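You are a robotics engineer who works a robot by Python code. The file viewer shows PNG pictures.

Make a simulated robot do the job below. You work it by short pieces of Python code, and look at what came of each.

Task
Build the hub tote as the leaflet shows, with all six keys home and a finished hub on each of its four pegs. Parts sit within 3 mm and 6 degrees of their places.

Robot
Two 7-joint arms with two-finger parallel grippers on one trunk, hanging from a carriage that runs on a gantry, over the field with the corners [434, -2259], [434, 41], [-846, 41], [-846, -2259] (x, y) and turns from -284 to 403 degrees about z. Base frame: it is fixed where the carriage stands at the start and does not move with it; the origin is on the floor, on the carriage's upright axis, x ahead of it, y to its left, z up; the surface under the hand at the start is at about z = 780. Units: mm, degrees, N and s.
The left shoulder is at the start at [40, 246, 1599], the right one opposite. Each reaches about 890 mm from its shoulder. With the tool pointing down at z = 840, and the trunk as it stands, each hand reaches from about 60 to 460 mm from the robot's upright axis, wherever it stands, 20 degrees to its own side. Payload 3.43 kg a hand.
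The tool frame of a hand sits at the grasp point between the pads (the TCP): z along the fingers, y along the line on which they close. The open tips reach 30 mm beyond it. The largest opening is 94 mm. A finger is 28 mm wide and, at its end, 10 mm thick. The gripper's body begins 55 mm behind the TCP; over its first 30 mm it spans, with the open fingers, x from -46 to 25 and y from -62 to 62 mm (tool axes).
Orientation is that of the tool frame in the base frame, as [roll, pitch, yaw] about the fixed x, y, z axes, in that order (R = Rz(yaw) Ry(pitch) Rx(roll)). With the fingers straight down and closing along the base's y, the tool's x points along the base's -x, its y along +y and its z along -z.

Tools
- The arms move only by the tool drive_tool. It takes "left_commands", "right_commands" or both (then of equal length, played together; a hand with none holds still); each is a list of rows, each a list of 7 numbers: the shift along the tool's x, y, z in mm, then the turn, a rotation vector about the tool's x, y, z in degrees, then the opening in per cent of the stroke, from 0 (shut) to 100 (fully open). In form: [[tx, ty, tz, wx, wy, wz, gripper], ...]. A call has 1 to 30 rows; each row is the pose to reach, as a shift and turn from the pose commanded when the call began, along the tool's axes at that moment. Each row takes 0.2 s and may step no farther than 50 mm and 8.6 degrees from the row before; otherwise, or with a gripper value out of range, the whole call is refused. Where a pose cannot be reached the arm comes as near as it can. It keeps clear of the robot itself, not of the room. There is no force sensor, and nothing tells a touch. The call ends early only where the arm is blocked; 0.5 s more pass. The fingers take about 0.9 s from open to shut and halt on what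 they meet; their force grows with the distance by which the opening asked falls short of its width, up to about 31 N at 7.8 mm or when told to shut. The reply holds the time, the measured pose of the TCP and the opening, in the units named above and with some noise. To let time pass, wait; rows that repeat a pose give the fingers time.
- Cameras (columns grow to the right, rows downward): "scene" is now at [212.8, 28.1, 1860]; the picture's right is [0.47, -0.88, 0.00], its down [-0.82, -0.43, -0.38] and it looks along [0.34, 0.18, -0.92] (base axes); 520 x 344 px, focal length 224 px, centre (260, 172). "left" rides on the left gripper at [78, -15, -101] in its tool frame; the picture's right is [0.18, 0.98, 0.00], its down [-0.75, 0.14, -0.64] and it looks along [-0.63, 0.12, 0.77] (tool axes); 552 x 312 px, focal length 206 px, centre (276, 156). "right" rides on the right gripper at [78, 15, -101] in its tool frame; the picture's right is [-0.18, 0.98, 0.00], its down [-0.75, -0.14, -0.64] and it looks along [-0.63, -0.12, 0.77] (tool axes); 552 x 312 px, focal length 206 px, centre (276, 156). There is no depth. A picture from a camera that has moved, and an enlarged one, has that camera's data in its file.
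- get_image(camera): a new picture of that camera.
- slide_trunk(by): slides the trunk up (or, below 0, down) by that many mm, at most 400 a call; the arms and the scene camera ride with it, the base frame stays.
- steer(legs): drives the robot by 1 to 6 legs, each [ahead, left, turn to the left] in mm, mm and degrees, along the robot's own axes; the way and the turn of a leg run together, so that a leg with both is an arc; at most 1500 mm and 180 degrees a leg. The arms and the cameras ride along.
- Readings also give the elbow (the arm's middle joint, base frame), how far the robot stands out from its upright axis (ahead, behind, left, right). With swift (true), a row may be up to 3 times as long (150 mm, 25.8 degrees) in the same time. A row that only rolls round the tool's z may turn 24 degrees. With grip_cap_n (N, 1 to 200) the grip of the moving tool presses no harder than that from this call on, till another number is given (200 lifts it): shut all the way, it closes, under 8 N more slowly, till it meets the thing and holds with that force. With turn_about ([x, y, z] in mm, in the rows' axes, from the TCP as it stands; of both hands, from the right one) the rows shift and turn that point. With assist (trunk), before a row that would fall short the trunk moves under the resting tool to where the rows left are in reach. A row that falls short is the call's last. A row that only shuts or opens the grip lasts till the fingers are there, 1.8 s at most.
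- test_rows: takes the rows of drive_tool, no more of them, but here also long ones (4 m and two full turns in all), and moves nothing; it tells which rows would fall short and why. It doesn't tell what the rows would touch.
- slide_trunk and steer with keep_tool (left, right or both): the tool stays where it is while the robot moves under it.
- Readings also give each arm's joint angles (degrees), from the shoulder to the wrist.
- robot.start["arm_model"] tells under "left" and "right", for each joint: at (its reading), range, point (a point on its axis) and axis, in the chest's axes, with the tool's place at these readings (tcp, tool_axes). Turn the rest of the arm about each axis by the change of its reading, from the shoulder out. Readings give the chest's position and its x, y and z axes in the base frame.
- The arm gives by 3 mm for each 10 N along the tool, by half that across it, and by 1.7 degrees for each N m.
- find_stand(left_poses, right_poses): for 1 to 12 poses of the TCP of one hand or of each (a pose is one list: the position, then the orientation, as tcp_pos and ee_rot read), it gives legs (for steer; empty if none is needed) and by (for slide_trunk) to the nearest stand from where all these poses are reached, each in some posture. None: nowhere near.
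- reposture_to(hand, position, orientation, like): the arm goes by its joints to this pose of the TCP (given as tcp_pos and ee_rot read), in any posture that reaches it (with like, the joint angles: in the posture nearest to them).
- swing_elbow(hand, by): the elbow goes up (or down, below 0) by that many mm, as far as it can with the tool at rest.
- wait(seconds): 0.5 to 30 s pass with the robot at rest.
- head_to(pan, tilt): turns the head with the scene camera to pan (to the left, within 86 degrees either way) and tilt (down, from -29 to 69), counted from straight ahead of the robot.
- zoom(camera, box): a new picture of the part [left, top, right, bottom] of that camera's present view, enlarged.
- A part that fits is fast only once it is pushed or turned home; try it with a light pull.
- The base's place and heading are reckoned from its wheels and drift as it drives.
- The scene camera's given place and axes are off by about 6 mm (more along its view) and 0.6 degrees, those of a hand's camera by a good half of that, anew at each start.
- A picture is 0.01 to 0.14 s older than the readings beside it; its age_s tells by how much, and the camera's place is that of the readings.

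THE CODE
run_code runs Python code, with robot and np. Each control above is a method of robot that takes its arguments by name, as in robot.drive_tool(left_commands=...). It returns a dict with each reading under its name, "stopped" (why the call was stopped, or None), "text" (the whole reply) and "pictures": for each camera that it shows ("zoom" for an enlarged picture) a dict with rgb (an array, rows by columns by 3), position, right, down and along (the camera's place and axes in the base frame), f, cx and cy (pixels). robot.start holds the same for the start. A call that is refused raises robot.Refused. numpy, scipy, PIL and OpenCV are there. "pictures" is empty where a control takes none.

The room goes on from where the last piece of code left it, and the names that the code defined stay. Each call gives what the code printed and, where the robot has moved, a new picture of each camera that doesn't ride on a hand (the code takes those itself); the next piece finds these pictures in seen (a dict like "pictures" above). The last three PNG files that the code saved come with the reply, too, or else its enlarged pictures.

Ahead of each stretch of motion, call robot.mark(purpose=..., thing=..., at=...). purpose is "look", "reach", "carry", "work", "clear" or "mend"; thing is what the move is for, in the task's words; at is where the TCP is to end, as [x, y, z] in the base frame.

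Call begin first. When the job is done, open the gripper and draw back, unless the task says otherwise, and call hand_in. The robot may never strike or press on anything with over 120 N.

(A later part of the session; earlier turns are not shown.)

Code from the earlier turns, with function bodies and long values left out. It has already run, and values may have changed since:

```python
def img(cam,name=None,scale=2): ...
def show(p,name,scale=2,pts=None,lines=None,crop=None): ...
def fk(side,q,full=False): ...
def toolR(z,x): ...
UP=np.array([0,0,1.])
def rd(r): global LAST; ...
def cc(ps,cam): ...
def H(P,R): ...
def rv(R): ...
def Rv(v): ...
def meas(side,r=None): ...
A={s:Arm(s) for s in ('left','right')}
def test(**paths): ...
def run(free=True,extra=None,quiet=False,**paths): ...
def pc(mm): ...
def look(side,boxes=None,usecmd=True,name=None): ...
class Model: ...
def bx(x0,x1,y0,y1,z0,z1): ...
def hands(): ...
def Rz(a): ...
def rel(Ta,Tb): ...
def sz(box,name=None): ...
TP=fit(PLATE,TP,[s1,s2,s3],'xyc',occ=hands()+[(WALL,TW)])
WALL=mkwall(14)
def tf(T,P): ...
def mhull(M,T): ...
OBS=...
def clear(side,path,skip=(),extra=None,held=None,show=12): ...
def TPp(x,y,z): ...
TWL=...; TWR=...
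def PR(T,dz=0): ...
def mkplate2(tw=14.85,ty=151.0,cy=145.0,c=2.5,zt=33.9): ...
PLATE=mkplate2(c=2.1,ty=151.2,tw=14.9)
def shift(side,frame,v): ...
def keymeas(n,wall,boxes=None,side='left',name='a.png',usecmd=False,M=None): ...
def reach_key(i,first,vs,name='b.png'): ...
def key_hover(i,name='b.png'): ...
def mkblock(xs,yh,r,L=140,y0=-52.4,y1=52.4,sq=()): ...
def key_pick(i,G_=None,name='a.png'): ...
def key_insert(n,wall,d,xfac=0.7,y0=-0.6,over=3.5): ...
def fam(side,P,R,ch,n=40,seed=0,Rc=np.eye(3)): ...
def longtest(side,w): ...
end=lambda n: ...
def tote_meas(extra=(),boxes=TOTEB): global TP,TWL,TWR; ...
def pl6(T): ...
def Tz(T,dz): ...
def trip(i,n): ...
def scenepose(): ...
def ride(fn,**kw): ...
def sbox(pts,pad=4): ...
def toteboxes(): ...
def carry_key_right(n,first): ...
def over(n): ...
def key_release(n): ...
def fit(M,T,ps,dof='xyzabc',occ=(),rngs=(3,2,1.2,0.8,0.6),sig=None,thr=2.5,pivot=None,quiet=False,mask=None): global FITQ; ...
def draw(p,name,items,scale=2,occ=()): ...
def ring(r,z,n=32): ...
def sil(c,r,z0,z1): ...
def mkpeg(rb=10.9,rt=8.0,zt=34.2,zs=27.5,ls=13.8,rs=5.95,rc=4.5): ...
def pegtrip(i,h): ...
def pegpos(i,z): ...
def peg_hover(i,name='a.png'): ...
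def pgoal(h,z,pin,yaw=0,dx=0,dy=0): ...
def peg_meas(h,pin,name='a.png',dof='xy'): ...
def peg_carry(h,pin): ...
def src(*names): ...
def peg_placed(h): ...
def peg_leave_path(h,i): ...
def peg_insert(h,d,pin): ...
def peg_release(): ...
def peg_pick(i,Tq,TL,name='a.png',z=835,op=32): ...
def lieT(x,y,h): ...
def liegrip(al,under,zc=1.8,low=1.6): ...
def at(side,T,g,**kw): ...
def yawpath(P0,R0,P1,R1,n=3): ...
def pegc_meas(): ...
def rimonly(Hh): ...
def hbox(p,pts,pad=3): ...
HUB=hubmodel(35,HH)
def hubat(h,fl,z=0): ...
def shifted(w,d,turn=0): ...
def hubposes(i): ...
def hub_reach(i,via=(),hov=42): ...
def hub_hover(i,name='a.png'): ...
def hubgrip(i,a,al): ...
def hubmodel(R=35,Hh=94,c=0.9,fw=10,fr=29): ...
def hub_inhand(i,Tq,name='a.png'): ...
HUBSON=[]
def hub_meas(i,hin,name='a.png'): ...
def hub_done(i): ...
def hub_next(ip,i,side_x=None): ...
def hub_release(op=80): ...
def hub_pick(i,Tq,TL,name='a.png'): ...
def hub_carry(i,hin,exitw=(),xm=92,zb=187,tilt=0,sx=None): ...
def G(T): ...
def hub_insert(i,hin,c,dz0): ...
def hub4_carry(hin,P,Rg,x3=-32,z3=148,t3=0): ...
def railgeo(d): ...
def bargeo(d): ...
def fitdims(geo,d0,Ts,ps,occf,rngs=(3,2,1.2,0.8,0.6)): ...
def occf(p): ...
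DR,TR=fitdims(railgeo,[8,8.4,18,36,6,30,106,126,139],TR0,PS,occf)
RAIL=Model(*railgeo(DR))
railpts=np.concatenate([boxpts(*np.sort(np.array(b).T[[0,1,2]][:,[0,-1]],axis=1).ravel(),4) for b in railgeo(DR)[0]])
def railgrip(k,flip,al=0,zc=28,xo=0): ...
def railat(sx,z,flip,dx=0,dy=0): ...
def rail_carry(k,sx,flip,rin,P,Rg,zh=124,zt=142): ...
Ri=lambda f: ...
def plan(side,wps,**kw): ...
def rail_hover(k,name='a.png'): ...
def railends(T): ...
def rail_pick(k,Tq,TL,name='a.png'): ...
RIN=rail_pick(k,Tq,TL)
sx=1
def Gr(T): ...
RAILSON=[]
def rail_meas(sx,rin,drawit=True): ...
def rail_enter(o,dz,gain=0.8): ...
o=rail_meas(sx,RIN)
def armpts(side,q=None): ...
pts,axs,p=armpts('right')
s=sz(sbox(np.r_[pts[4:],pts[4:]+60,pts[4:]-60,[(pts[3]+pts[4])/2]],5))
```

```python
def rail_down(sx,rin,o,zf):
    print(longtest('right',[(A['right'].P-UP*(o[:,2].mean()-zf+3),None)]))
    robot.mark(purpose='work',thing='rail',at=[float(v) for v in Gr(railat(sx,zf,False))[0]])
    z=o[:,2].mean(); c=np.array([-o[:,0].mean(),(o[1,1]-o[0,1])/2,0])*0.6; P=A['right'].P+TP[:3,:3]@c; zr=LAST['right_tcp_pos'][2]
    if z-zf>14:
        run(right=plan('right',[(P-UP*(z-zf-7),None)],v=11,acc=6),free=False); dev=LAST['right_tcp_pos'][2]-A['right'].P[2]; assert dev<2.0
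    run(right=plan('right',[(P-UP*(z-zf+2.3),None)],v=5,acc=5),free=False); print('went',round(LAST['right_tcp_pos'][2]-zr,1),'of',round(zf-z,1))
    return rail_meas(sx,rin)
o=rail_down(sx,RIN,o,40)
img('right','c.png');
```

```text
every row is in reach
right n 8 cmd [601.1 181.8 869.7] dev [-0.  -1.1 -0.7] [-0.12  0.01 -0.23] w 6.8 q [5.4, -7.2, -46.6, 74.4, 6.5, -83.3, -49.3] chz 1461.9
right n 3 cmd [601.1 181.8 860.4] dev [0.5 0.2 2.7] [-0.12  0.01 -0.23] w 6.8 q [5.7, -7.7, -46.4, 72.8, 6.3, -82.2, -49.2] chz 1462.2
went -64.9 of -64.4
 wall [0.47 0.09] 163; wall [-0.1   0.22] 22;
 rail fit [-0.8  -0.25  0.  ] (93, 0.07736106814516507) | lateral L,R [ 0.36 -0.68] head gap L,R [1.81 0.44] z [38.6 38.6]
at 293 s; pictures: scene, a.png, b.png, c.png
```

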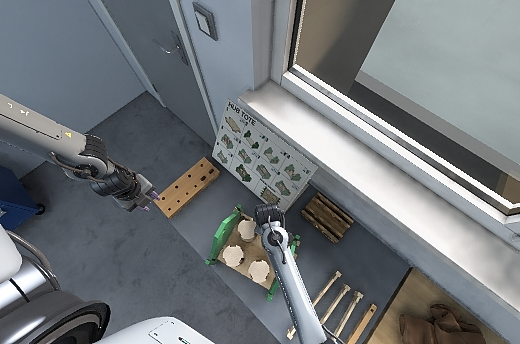

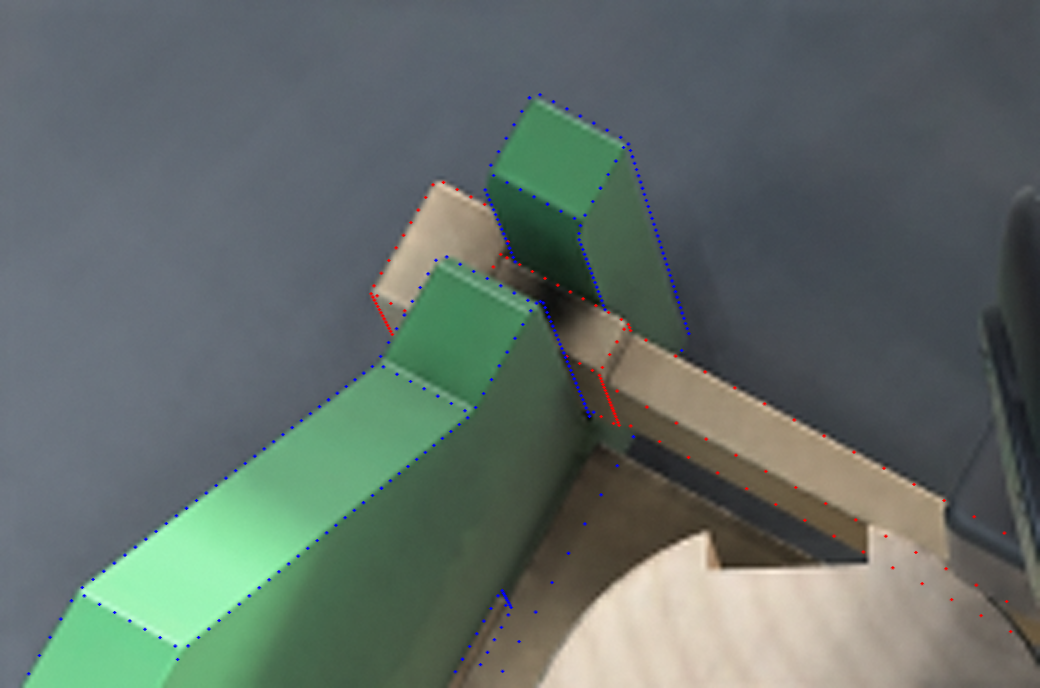

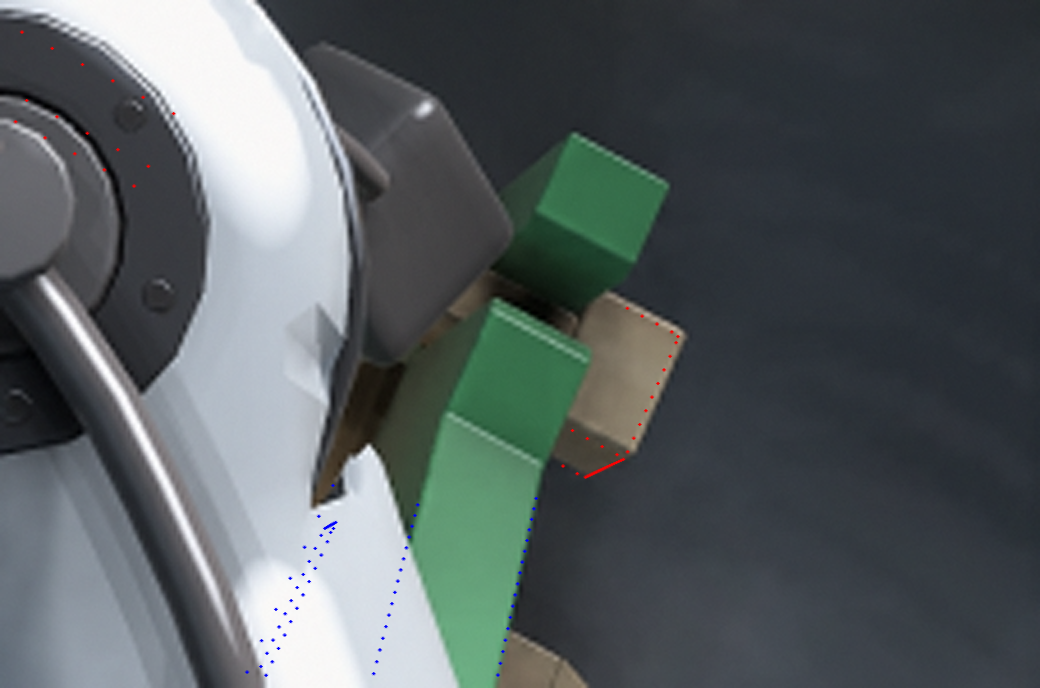

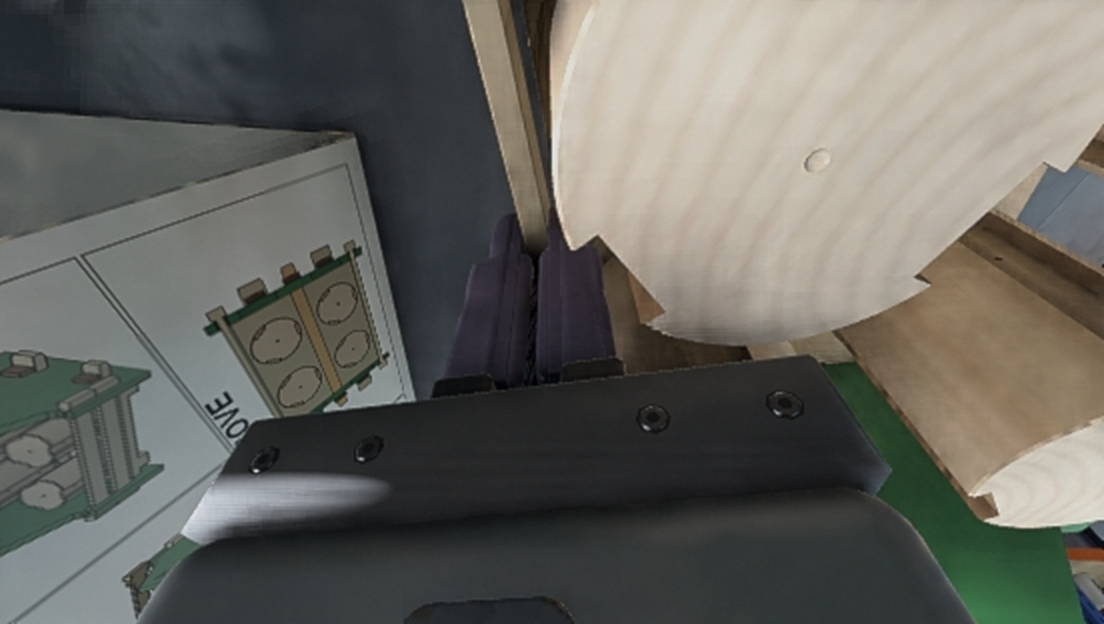

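```python
def rail_done(sx,zf):
    T=railat(sx,zf,False); RAILSON.append(T); OBS['railon%d'%len(RAILSON)]=mhull(RAIL,T)
def rail_release():
    robot.mark(purpose='clear',thing='rail',at=[float(v) for v in A['right'].P+UP*60])
    T=H(A['right'].P+UP*2.2,A['right'].R); run(right=[(T,0),(T,pc(14))],free=False)
def rail_next(sx,k,zt=182):
    P=A['right'].P; R0=A['right'].R; Tg=railgrip(k,False); Ri=lambda f: Rv(rv(Tg[:3,:3]@R0.T)*f)@R0
    w=[(TPp(sx*96.5,0,zt-8),None),(TPp(sx*101,-70,zt),Ri(0.03)),(TPp(sx*98,-190,zt-2),Ri(0.25),pc(26)),PR(Tg,85),PR(Tg,32)]
    return plan('right',w,v=[24,34,36,33,15],blend=[14,25,35,25,0],acc=10,w=8)
rail_done(1,40); k=1
g0=A['right'].g; A['right'].g=pc(14); pl=rail_next(1,k); m=clear('right',pl,show=25); m2=clear('right',pl[6:],show=25); ok=test(right=pl); A['right'].g=g0
assert ok and m>0.4
rail_release()
robot.mark(purpose='reach',thing='lower rail',at=[float(v) for v in railgrip(k,False)[:3,3]])
run(right=rail_next(1,k))
Tq,TL=rail_hover(k)
ss=tote_meas(boxes=toteboxes(),extra=[(HUB(s,T),T) for T in HUBSON]+[(RAIL,T) for T in RAILSON])
s=sz(sbox(tf(TP,bx(-116,116,-140,140,0,170)),2),'b.png')
```

```text
clear(23 rows): fing-railon1 3@1, fing-hubb 6@1, fing-hubd 6@2, body-hubd 10@1, body-hubb 13@1, cam-wallR 16@1, fing-rail1 17@23, fing-wallR 17@10, fing-plate 19@1
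clear(17 rows): fing-hubb -3@1, fing-rail1 17@17, fing-wallR 17@4
test: every row is in reach
right n 2 cmd [601.1 181.8 862.6] dev [0.8 1.4 0.9] [-0.12  0.01 -0.23] w 14.0 q [5.7, -7.7, -46.4, 72.6, 6.3, -82.1, -49.2] chz 1461.9
right n 23 cmd [ 526.7 -118.6  856. ] dev [ 0.1 -1.5 -1.2] [-0.   -0.   -0.15] w 26.0 q [-33.4, 17.7, -15.9, 111.4, -19.3, -73.5, -121.0] chz 1460.9
fit yc [ 1.15 -0.  ] sd [0.04 0.05] n 86 med 0.07
plate moved (array([0.05, 0.01, 0.  ]), array([0., 0., 0.]))
  wall (array([ -0.39, 118.06,   0.  ]), array([ 0.07, -0.  ,  0.13]))
  wall (array([   0.65, -117.05,    0.  ]), array([ 0.05, -0.  , -0.06]))
at 299 s; pictures: scene, a.png, b.png
```

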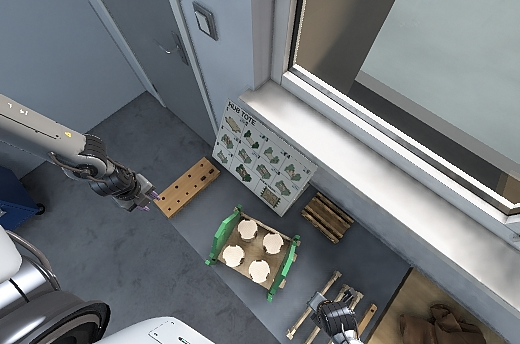

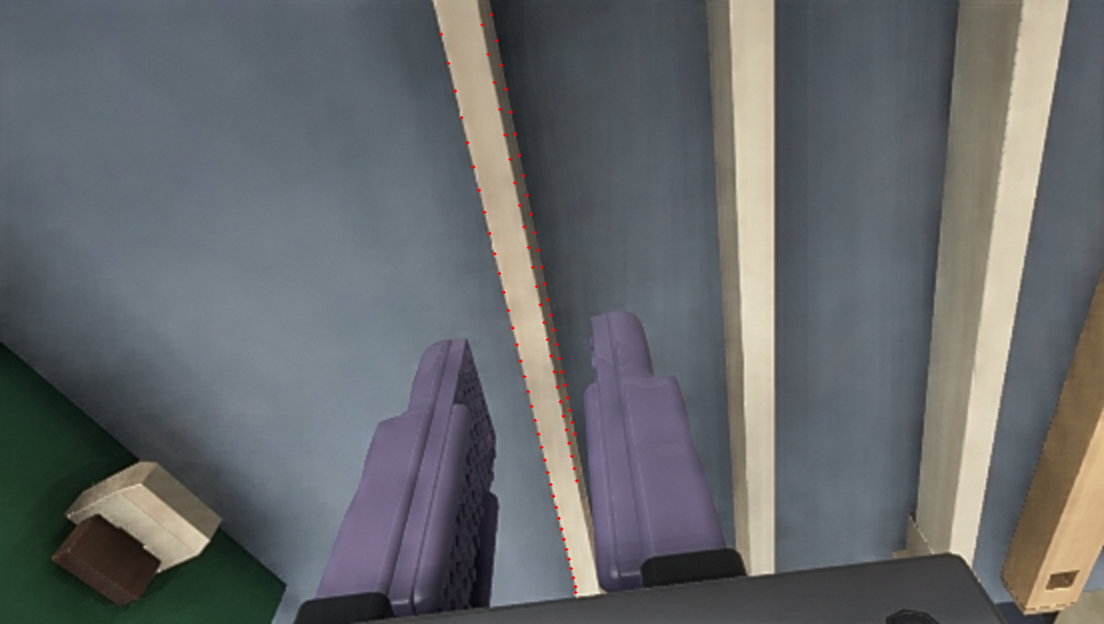

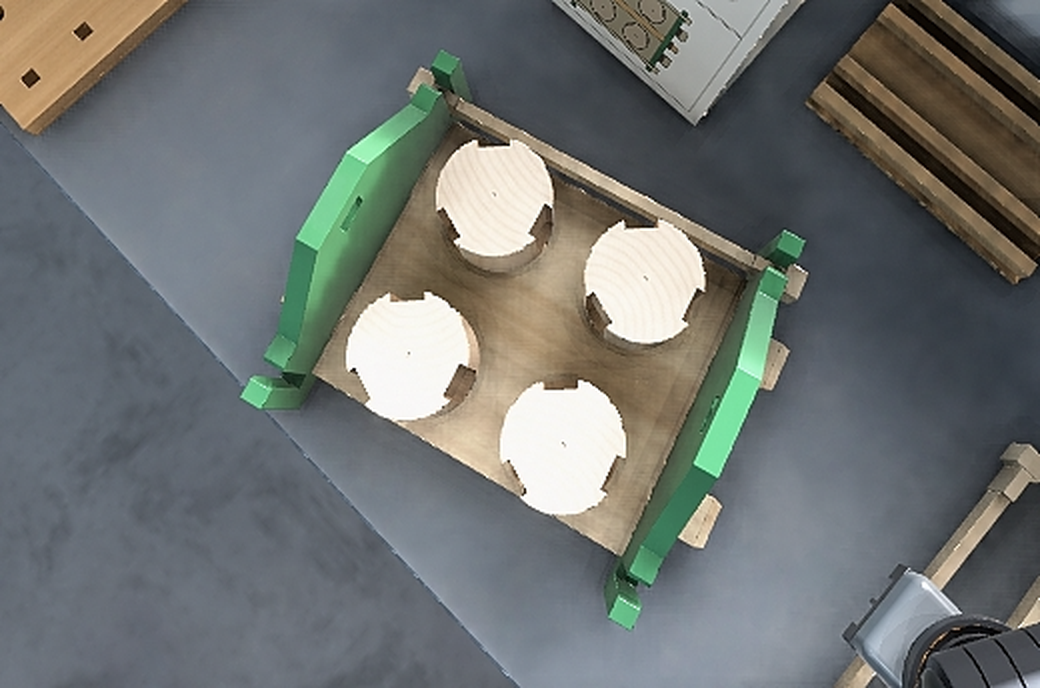

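```python
RIN=rail_pick(k,Tq,TL)
sx=-1; P=A['right'].P
w2=rail_carry(k,sx,False,RIN,P,A['right'].R)
pl=plan('right',w2,v=[22,36,36,36,12],blend=[30,25,30,8,0],acc=10,w=7); m=clear('right',pl[:-3],held=tf(RIN,railpts),show=28,skip=[('bench','held')]); ok=test(right=pl)
print(longtest('right',w2+[Gr(railat(sx,37,False))]))
```

```text
right n 5 cmd [ 527.  -116.8  824.6] dev [-1.9 -0.2  0.4] [-0.    0.   -0.15] w 26.0 q [-30.2, 19.7, -20.2, 105.3, -16.3, -69.3, -120.0] chz 1460.9
right n 1 cmd [ 527.  -116.8  824.6] dev [-2.  -0.3  0.5] [-0.    0.   -0.15] w 6.8 q [-30.3, 19.7, -20.2, 105.3, -16.3, -69.3, -120.0] chz 1460.9
fit xyc [-0.43  1.18 -0.19] sd [0.04 0.04 0.02] n 194 med 0.1
fit yc [0.69 0.01] sd [0.14 0.17] n 38 med 0.14
in hand (array([ 0.27, -0.06, -0.55]), array([ 0.02,  0.04, -0.01]))
clear(22 rows): held-huba 14@16, held-hubc 14@19, held-wallR 15@15, fing-bench 17@1, held-wallL 23@22, fing-wallR 27@18, held-rail2 27@5
test: every row is in reach
every row is in reach
at 301 s; pictures: scene, a.png
```

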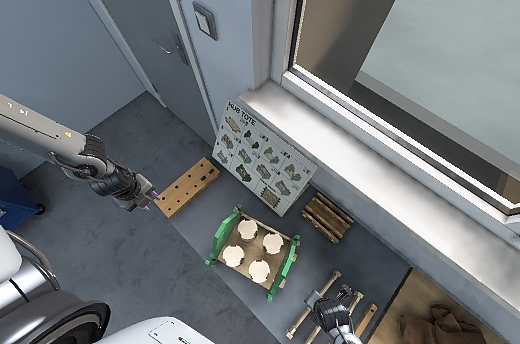

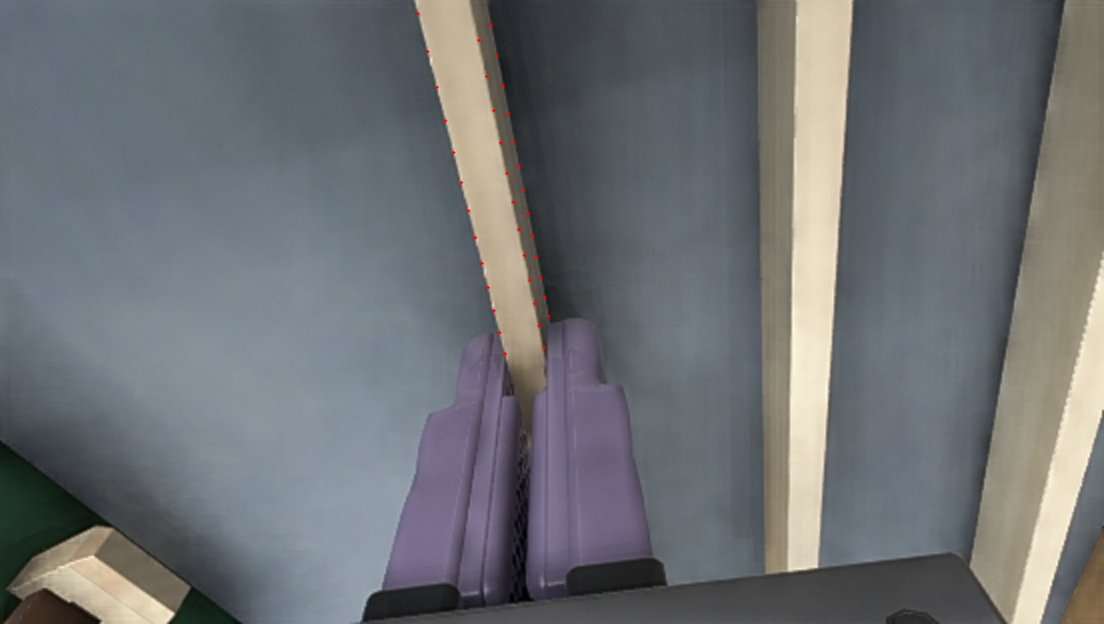

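```python
robot.mark(purpose='carry',thing='lower rail',at=[float(v) for v in Gr(railat(sx,40,False))[0]])
run(right=pl)
o=rail_meas(sx,RIN)
img('right','c.png');
```

```text
right n 25 cmd [415.  133.6 948.4] dev [-0.   0.2  0.6] [-0.03 -0.13  0.08] w 6.8 q [-2.3, 8.7, -72.4, 106.6, 2.4, -97.7, -19.6] chz 1460.9
 wall [0.06 0.05] 78; wall [-0.05 -0.13] 63;
 rail fit [ 0.94 -0.17 -0.  ] (220, 0.10620447415799665) | lateral L,R [ 0.19 -0.42] head gap L,R [0.67 2.  ] z [124.3 124.3]
at 307 s; pictures: scene, a.png, b.png, c.png
```

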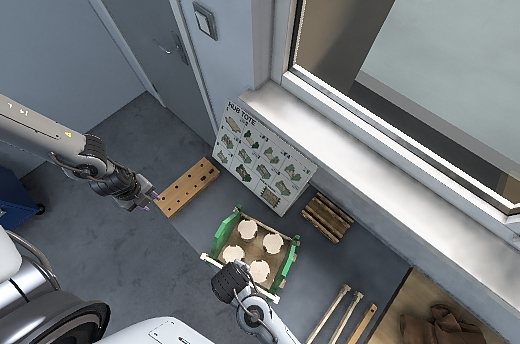

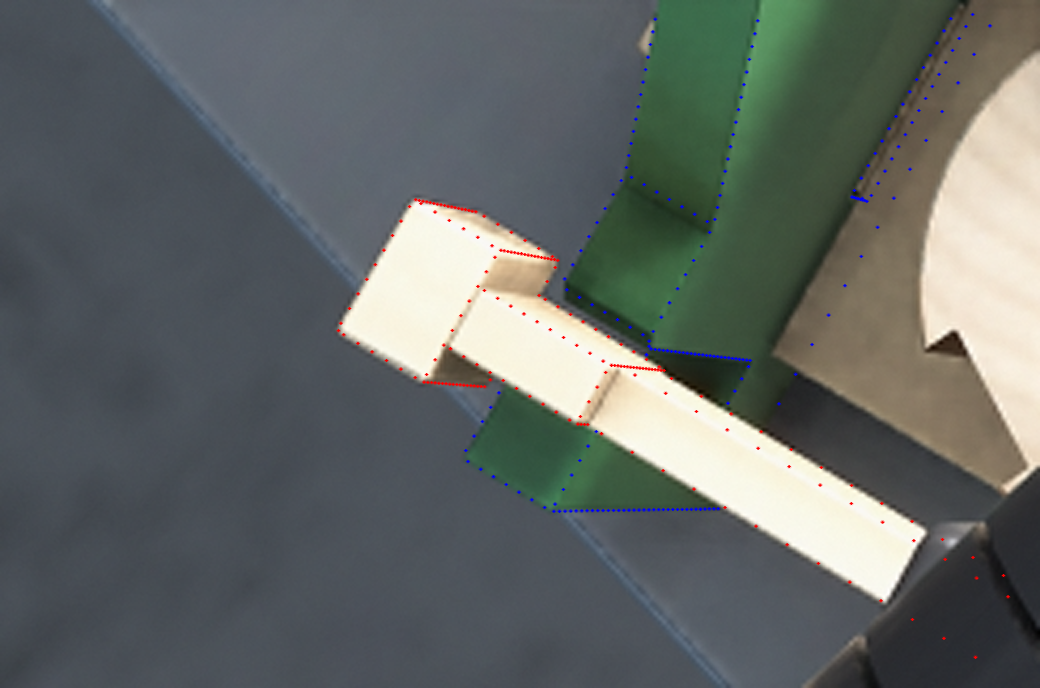

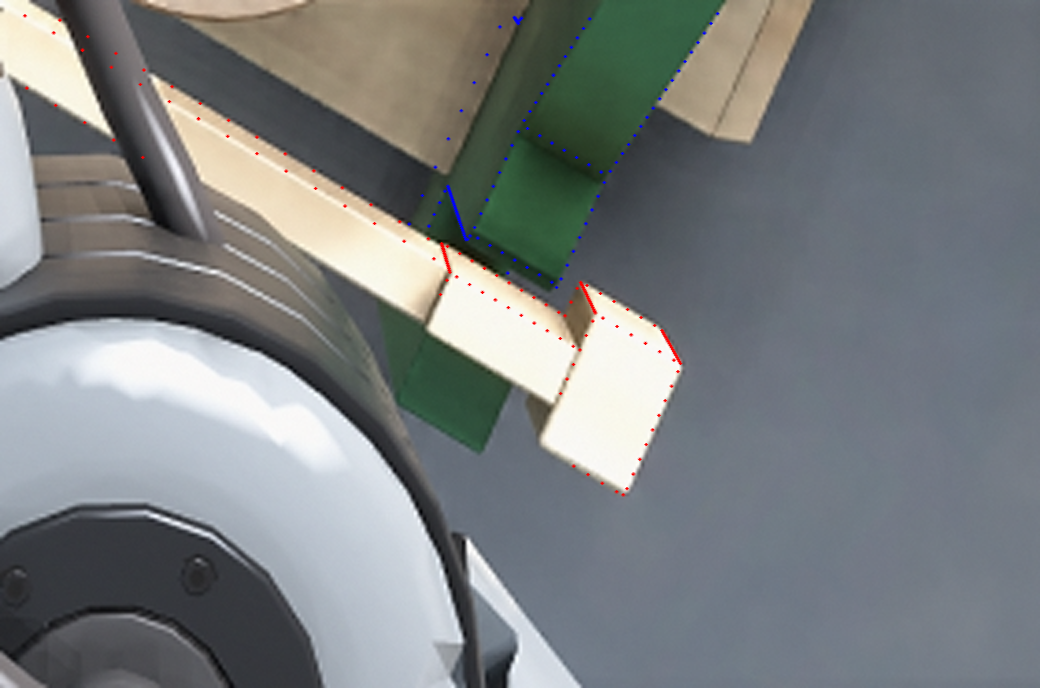

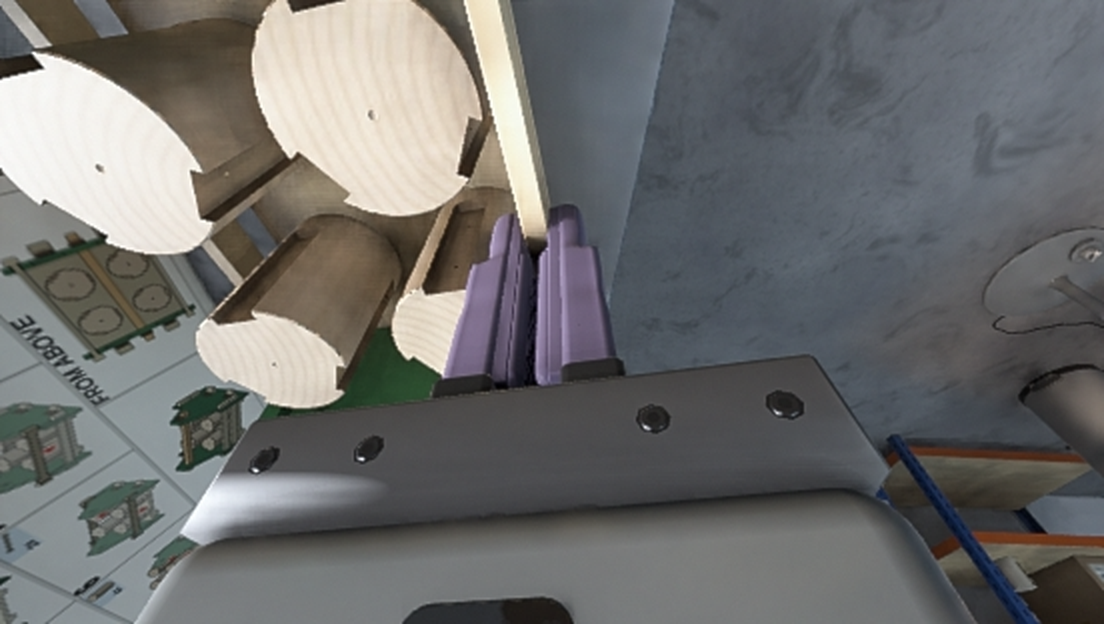

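```python
def rail_insert(sx,o,zf):
    rail_enter(o,20); dev=LAST['right_tcp_pos'][2]-A['right'].P[2]
    o=rail_meas(sx,RIN,drawit=False); assert dev<1.9 and abs(o[:,0]).max()<1.3 and o[:,1].min()>-0.1
    return rail_down(sx,RIN,o,zf)
o=rail_insert(sx,o,40)
```

```text
right n 5 cmd [415.  134.1 928.4] dev [-0.8  0.9 -0.1] [-0.03 -0.13 -0.04] w 6.8 q [-2.4, 8.5, -72.3, 103.3, 2.2, -94.5, -19.6] chz 1460.9
 wall [0.1 0.1] 97; wall [-0.15 -0.19] 67;
 rail fit [ 0.24 -0.62 -0.  ] (233, 0.1259388486714439) | lateral L,R [-0.22 -0.67] head gap L,R [1.83 0.73] z [104. 104.]
every row is in reach
right n 8 cmd [415.3 133.9 871.4] dev [-1.1 -0.3 -0.9] [-0.03 -0.13  0.06] w 6.8 q [-2.5, 7.8, -72.0, 93.6, 1.7, -85.4, -19.5] chz 1460.9
right n 3 cmd [415.3 133.9 862.1] dev [-1.8 -0.8  2.7] [-0.05 -0.03  0.06] w 6.8 q [-2.6, 7.4, -71.6, 92.2, 1.5, -84.5, -19.7] chz 1461.2
went -63.5 of -64.0
 wall [0.07 0.21] 102; wall [-0.1 -0. ] 81;
 rail fit [ 0.58 -1.32 -0.  ] (130, 0.13525213319635765) | lateral L,R [-0.93 -0.84] head gap L,R [0.97 1.64] z [39.1 39.1]
at 311 s; pictures: scene, a.png, b.png
```

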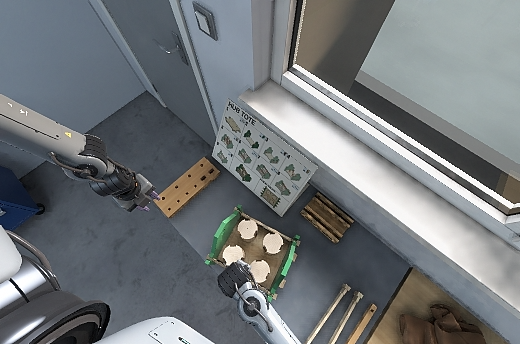

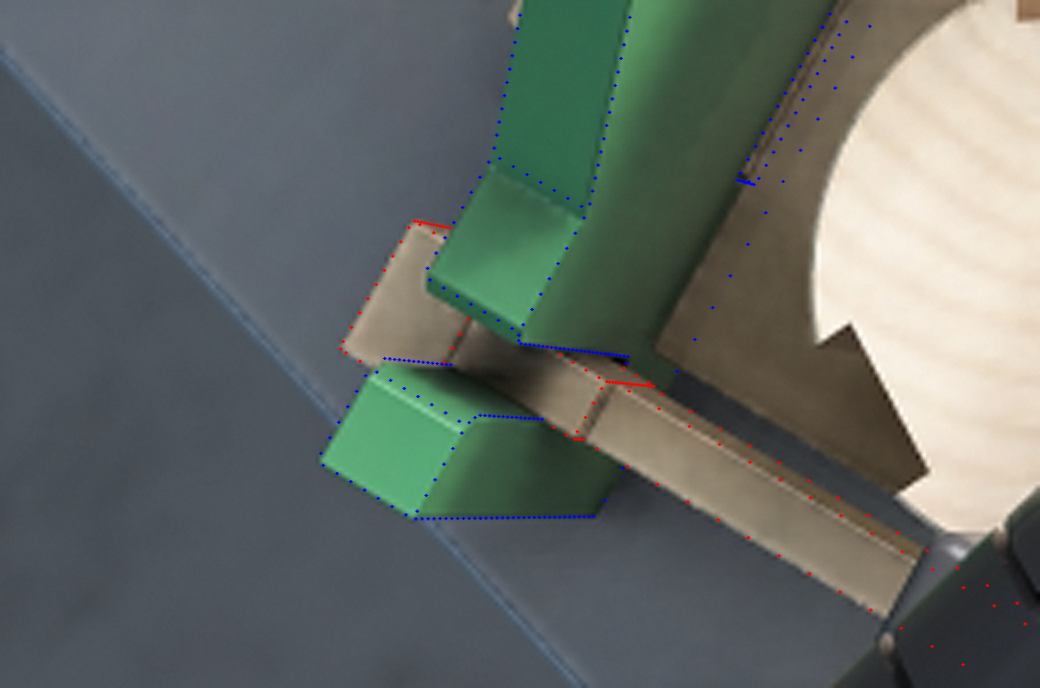

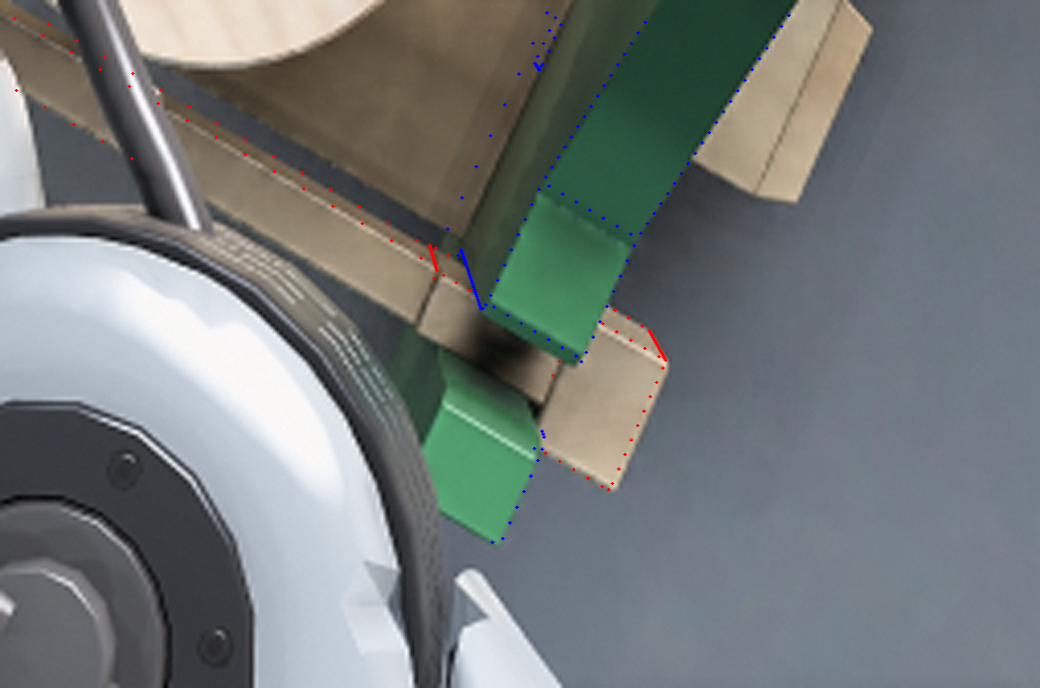

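```python
rail_done(-1,40); k=2
g0=A['right'].g; A['right'].g=pc(14); pl=rail_next(-1,k,zt=178); m=clear('right',pl,show=25); ok=test(right=pl); A['right'].g=g0
assert ok and m>0.4
rail_release()
robot.mark(purpose='reach',thing='upper rail',at=[float(v) for v in railgrip(k,False)[:3,3]])
run(right=rail_next(-1,k,zt=178))
Tq,TL=rail_hover(k)
ss=tote_meas(boxes=toteboxes(),extra=[(HUB(s,T),T) for T in HUBSON]+[(RAIL,T) for T in RAILSON])
s=sz(sbox(tf(TP,bx(-116,116,-140,140,0,170)),2),'b.png')
```

```text
clear(23 rows): fing-railon2 3@1, fing-hubc 4@1, fing-huba 6@2, body-hubc 12@1, body-huba 15@1, fing-rail2 17@23, fing-wallR 19@9, fing-plate 21@1
test: every row is in reach
right n 2 cmd [415.3 133.9 864.3] dev [-0.9 -0.6 -0.4] [-0.05 -0.03  0.06] w 14.1 q [-2.6, 7.4, -71.6, 92.2, 1.5, -84.4, -19.7] chz 1460.9
right n 23 cmd [ 511.8 -173.4  856. ] dev [ 1.  -0.2 -0.3] [ 0.1  0.2 -0.1] w 26.1 q [-40.3, 16.6, -5.3, 113.3, -26.5, -69.2, -125.0] chz 1460.8
fit yc [ 0.64 -0.03] sd [0.04 0.05] n 91 med 0.07
plate moved (array([ 0.1 , -0.04,  0.  ]), array([ 0.  ,  0.  , -0.01]))
  wall (array([ -0.45, 118.02,   0.  ]), array([ 0.07, -0.  ,  0.14]))
  wall (array([   0.56, -117.06,    0.  ]), array([ 0.05, -0.  , -0.05]))
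at 317 s; pictures: scene, a.png, b.png
```

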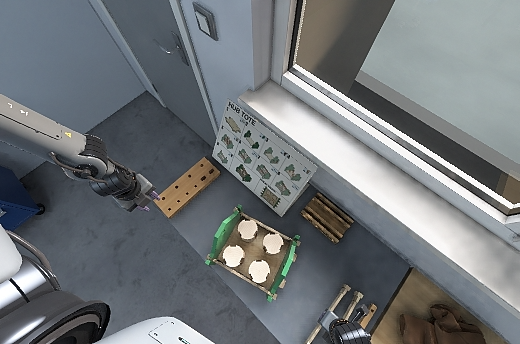

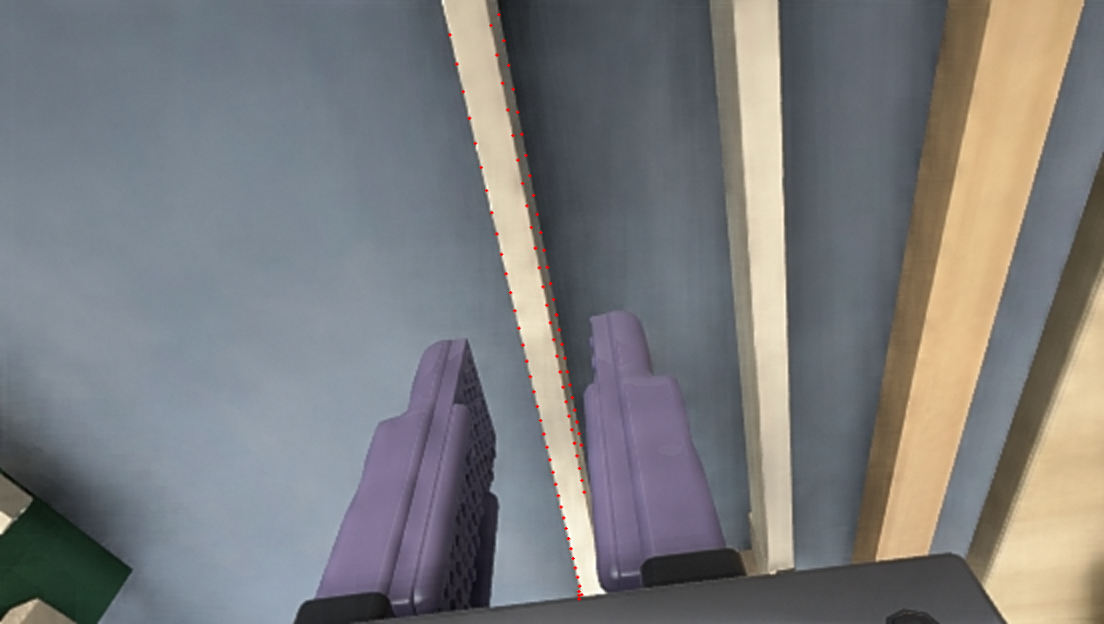

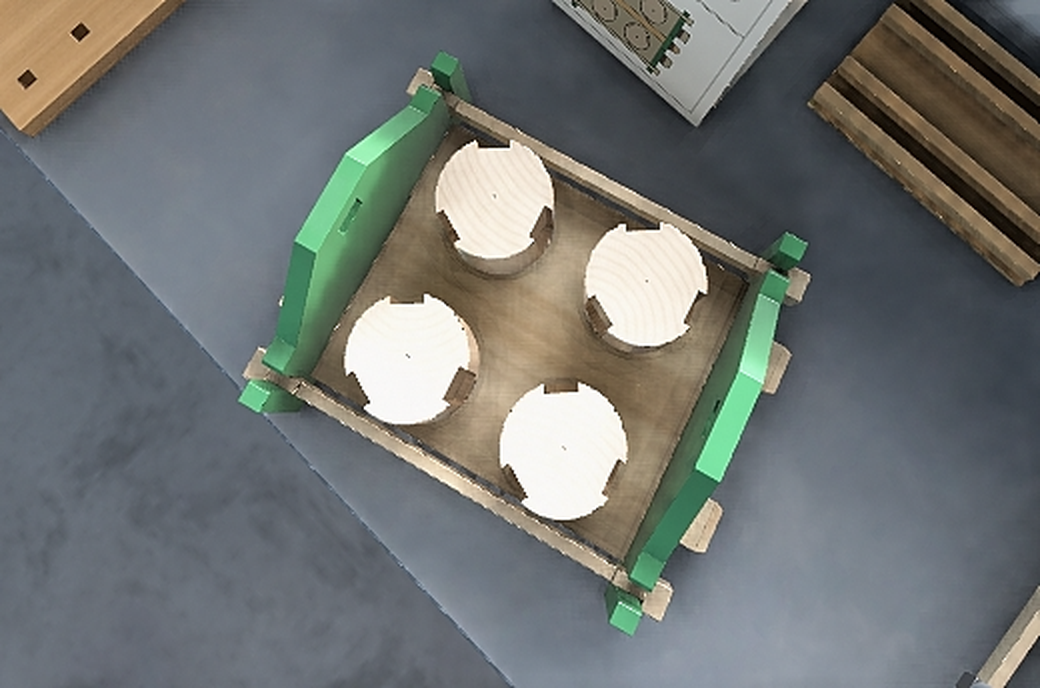

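```python
def rail_go(k,sx):
    P=A['right'].P; w2=rail_carry(k,sx,False,RIN,P,A['right'].R,zt=143)
    pl=plan('right',w2,v=[22,36,36,36,12],blend=[30,25,30,8,0],acc=10,w=7); m=clear('right',pl[:-3],held=tf(RIN,railpts),show=28,skip=[('bench','held')]); assert m>10 and test(right=pl)
    r=longtest('right',w2+[Gr(railat(sx,73,False))]); assert r.startswith('every'),r
    robot.mark(purpose='carry',thing='upper rail',at=[float(v) for v in Gr(railat(sx,76,False))[0]])
    run(right=pl); return rail_meas(sx,RIN)
RIN=rail_pick(k,Tq,TL,name='c.png'); sx=1
o=rail_go(k,sx)
```

```text
right n 5 cmd [ 511.5 -172.9  824.6] dev [1.8 1.2 0.5] [ 0.1  0.2 -0.1] w 26.1 q [-37.4, 19.5, -10.0, 107.0, -21.7, -64.8, -125.1] chz 1460.8
right n 1 cmd [ 511.5 -172.9  824.6] dev [1.7 0.9 0.5] [ 0.1  0.2 -0.1] w 7.0 q [-37.4, 19.5, -10.0, 107.0, -21.7, -64.8, -125.1] chz 1460.8
fit xyc [-0.45 -0.44  0.02] sd [0.06 0.05 0.02] n 101 med 0.08
fit yc [ 1.24 -0.04] sd [0.13 0.16] n 38 med 0.08
in hand (array([-0.44,  0.05, -0.26]), array([ 0.  , -0.26,  0.02]))
clear(22 rows): held-wallR 8@15, held-hubb 15@16, held-hubd 15@19, fing-bench 17@1, held-wallL 24@21, fing-wallR 27@20, held-rail3 28@5
Traceback (most recent call last):
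  File "code178", line 8, in <module>
    o=rail_go(k,sx)
  File "code178", line 3, in rail_go
    pl=plan('right',w2,v=[22,36,36,36,12],blend=[30,25,30,8,0],acc=10,w=7); m=clear('right',pl[:-3],held=tf(RIN,railpts),show=28,skip=[('bench','held')]); assert m>10 and test(right=pl)
                                                                                                                                                                  ^^^^^^^^^^^^^^^^^^^^^^^
AssertionError
at 319 s; pictures: scene, c.png
```

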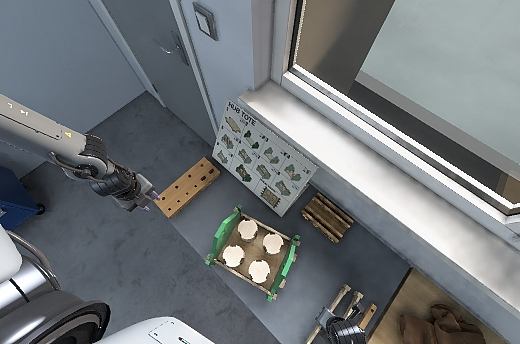

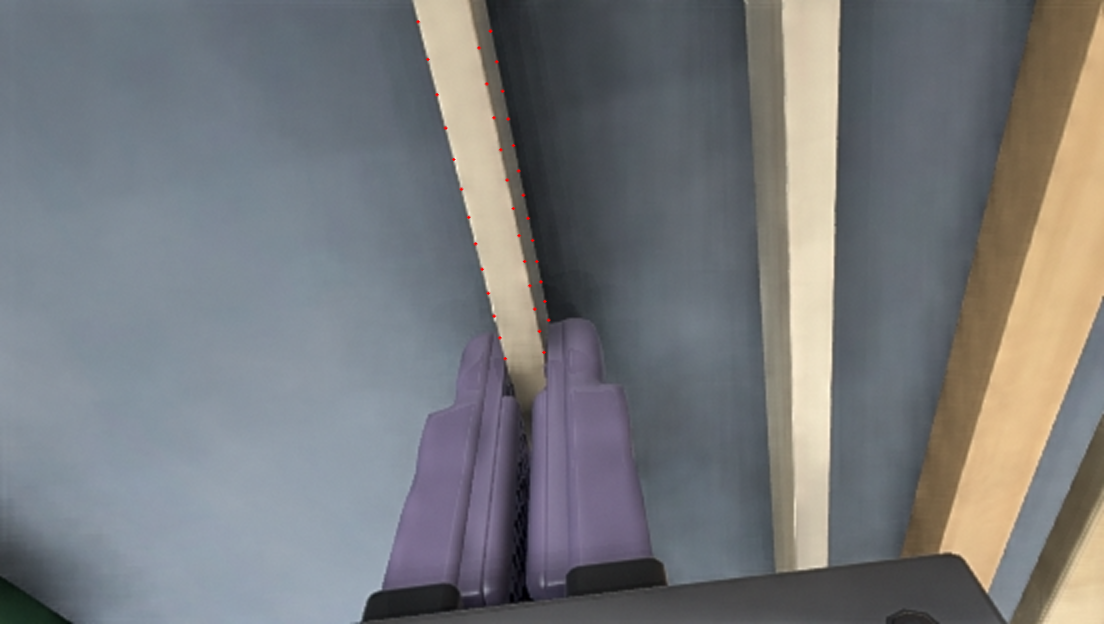

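```python
def rail_carry(k,sx,flip,rin,P,Rg,zh=124,zt=143):
    def G(T): T=T@np.linalg.inv(rin); return (T[:3,3],T[:3,:3])
    Pf,Rf=G(railat(sx,zh,flip)); Ri=lambda f: Rv(rv(Rf@Rg.T)*f)@Rg
    return [(P+UP*62,Rg),(G(railat(sx,zt-5,flip,dy=-312,dx=sx*2))[0],Ri(0.92)),G(railat(sx,zt+2,flip,dy=-235,dx=sx*5)),G(railat(sx,zt,flip,dy=-5)),(Pf,Rf)]
o=rail_go(k,sx)
```

```text
clear(23 rows): held-hubd 16@23, held-hubb 17@19, fing-bench 17@1, held-wallR 20@16, held-wallL 25@23, held-rail3 28@5
test: every row is in reach
right n 26 cmd [600.9 181.7 948.1] dev [-0.2 -0.3 -0.6] [-0.15 -0.04  0.12] w 7.0 q [5.1, -5.8, -45.9, 88.4, -2.5, -96.1, -41.2] chz 1460.6
 wall [-0.15 -0.03] 96; wall [0.07 0.02] 20;
 rail fit [ 0.03 -0.05  0.  ] (174, 0.09908496940142934) | lateral L,R [ 0.5 -0.3] head gap L,R [1.22 1.05] z [123.7 123.7]
at 325 s; pictures: scene, a.png, b.png
```

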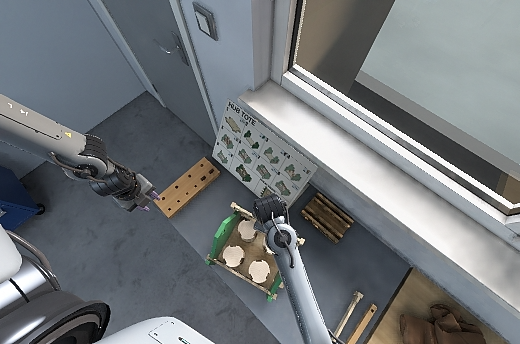

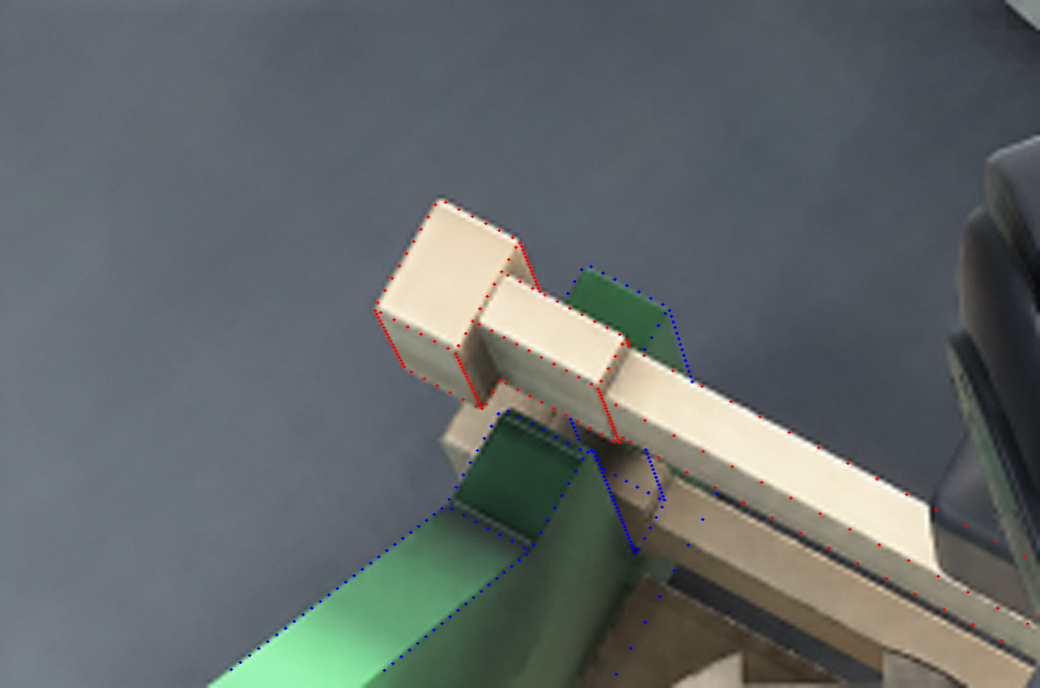

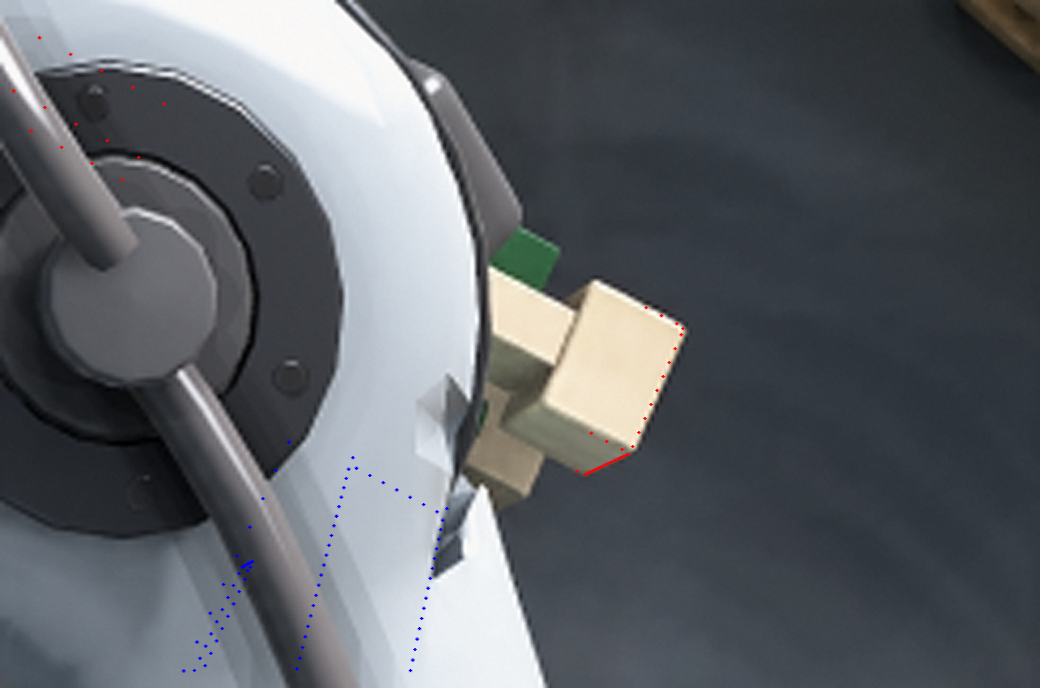

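```python
o=rail_insert(sx,o,75.8)
```

```text
right n 5 cmd [600.8 181.6 928. ] dev [ 0.8 -0.8  2.5] [0.83 0.22 0.06] w 7.0 q [4.6, -5.8, -45.3, 86.1, -2.8, -92.7, -41.6] chz 1460.6
 wall [0.46 0.18] 27; wall [ 0.17 -0.5 ] 15;
 rail fit [-1.35  0.61 -0.  ] (130, 0.18703167591769554) | lateral L,R [ 1.25 -0.61] head gap L,R [ 2.29 -0.77] z [105.2 105.2]
Traceback (most recent call last):
  File "code180", line 1, in <module>
    o=rail_insert(sx,o,75.8)
  File "code176", line 3, in rail_insert
    o=rail_meas(sx,RIN,drawit=False); assert dev<1.9 and abs(o[:,0]).max()<1.3 and o[:,1].min()>-0.1
                                             ^^^^^^^^^^^^^^^^^^^^^^^^^^^^^^^^^^^^^^^^^^^^^^^^^^^^^^^
AssertionError
at 326 s; pictures: scene, 1329_zoom.png, 1331_zoom.png
```

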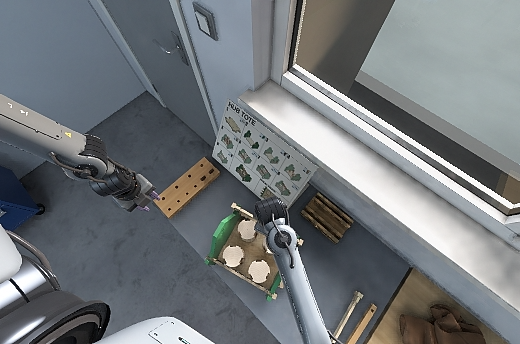

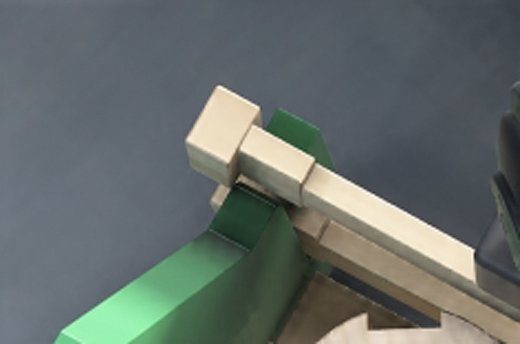

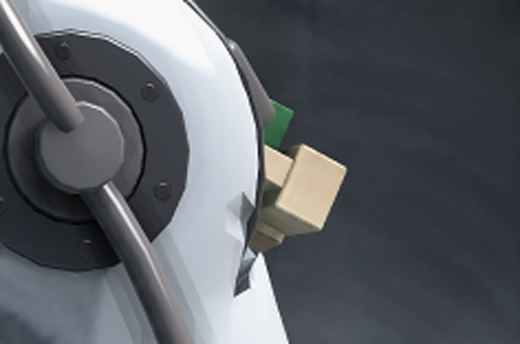

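```python
Tn=meas('right')@RIN
se=[sz(sbox(tf(Tn,bx(s*100,s*142,-26,26,-15,45)),2)) for s in (-1,1)]
draw(se[0],'a.png',[(RAIL,Tn),(WALL,TWL)]); show(se[1],'b.png')
zl,TL=look('right',[[200,0,352,200]],usecmd=False); q=cc(zl[1:],'right'); draw(q[0],'c.png',[(RAIL,TL@RIN)],occ=hands())
print(LAST['right_tcp_pos'],LAST['right_ee_rot'])
```

```text
[601.6, 180.8, 930.5] [-180.0, 1.1, -75.0]
at 326 s; pictures: a.png, b.png, c.png
```

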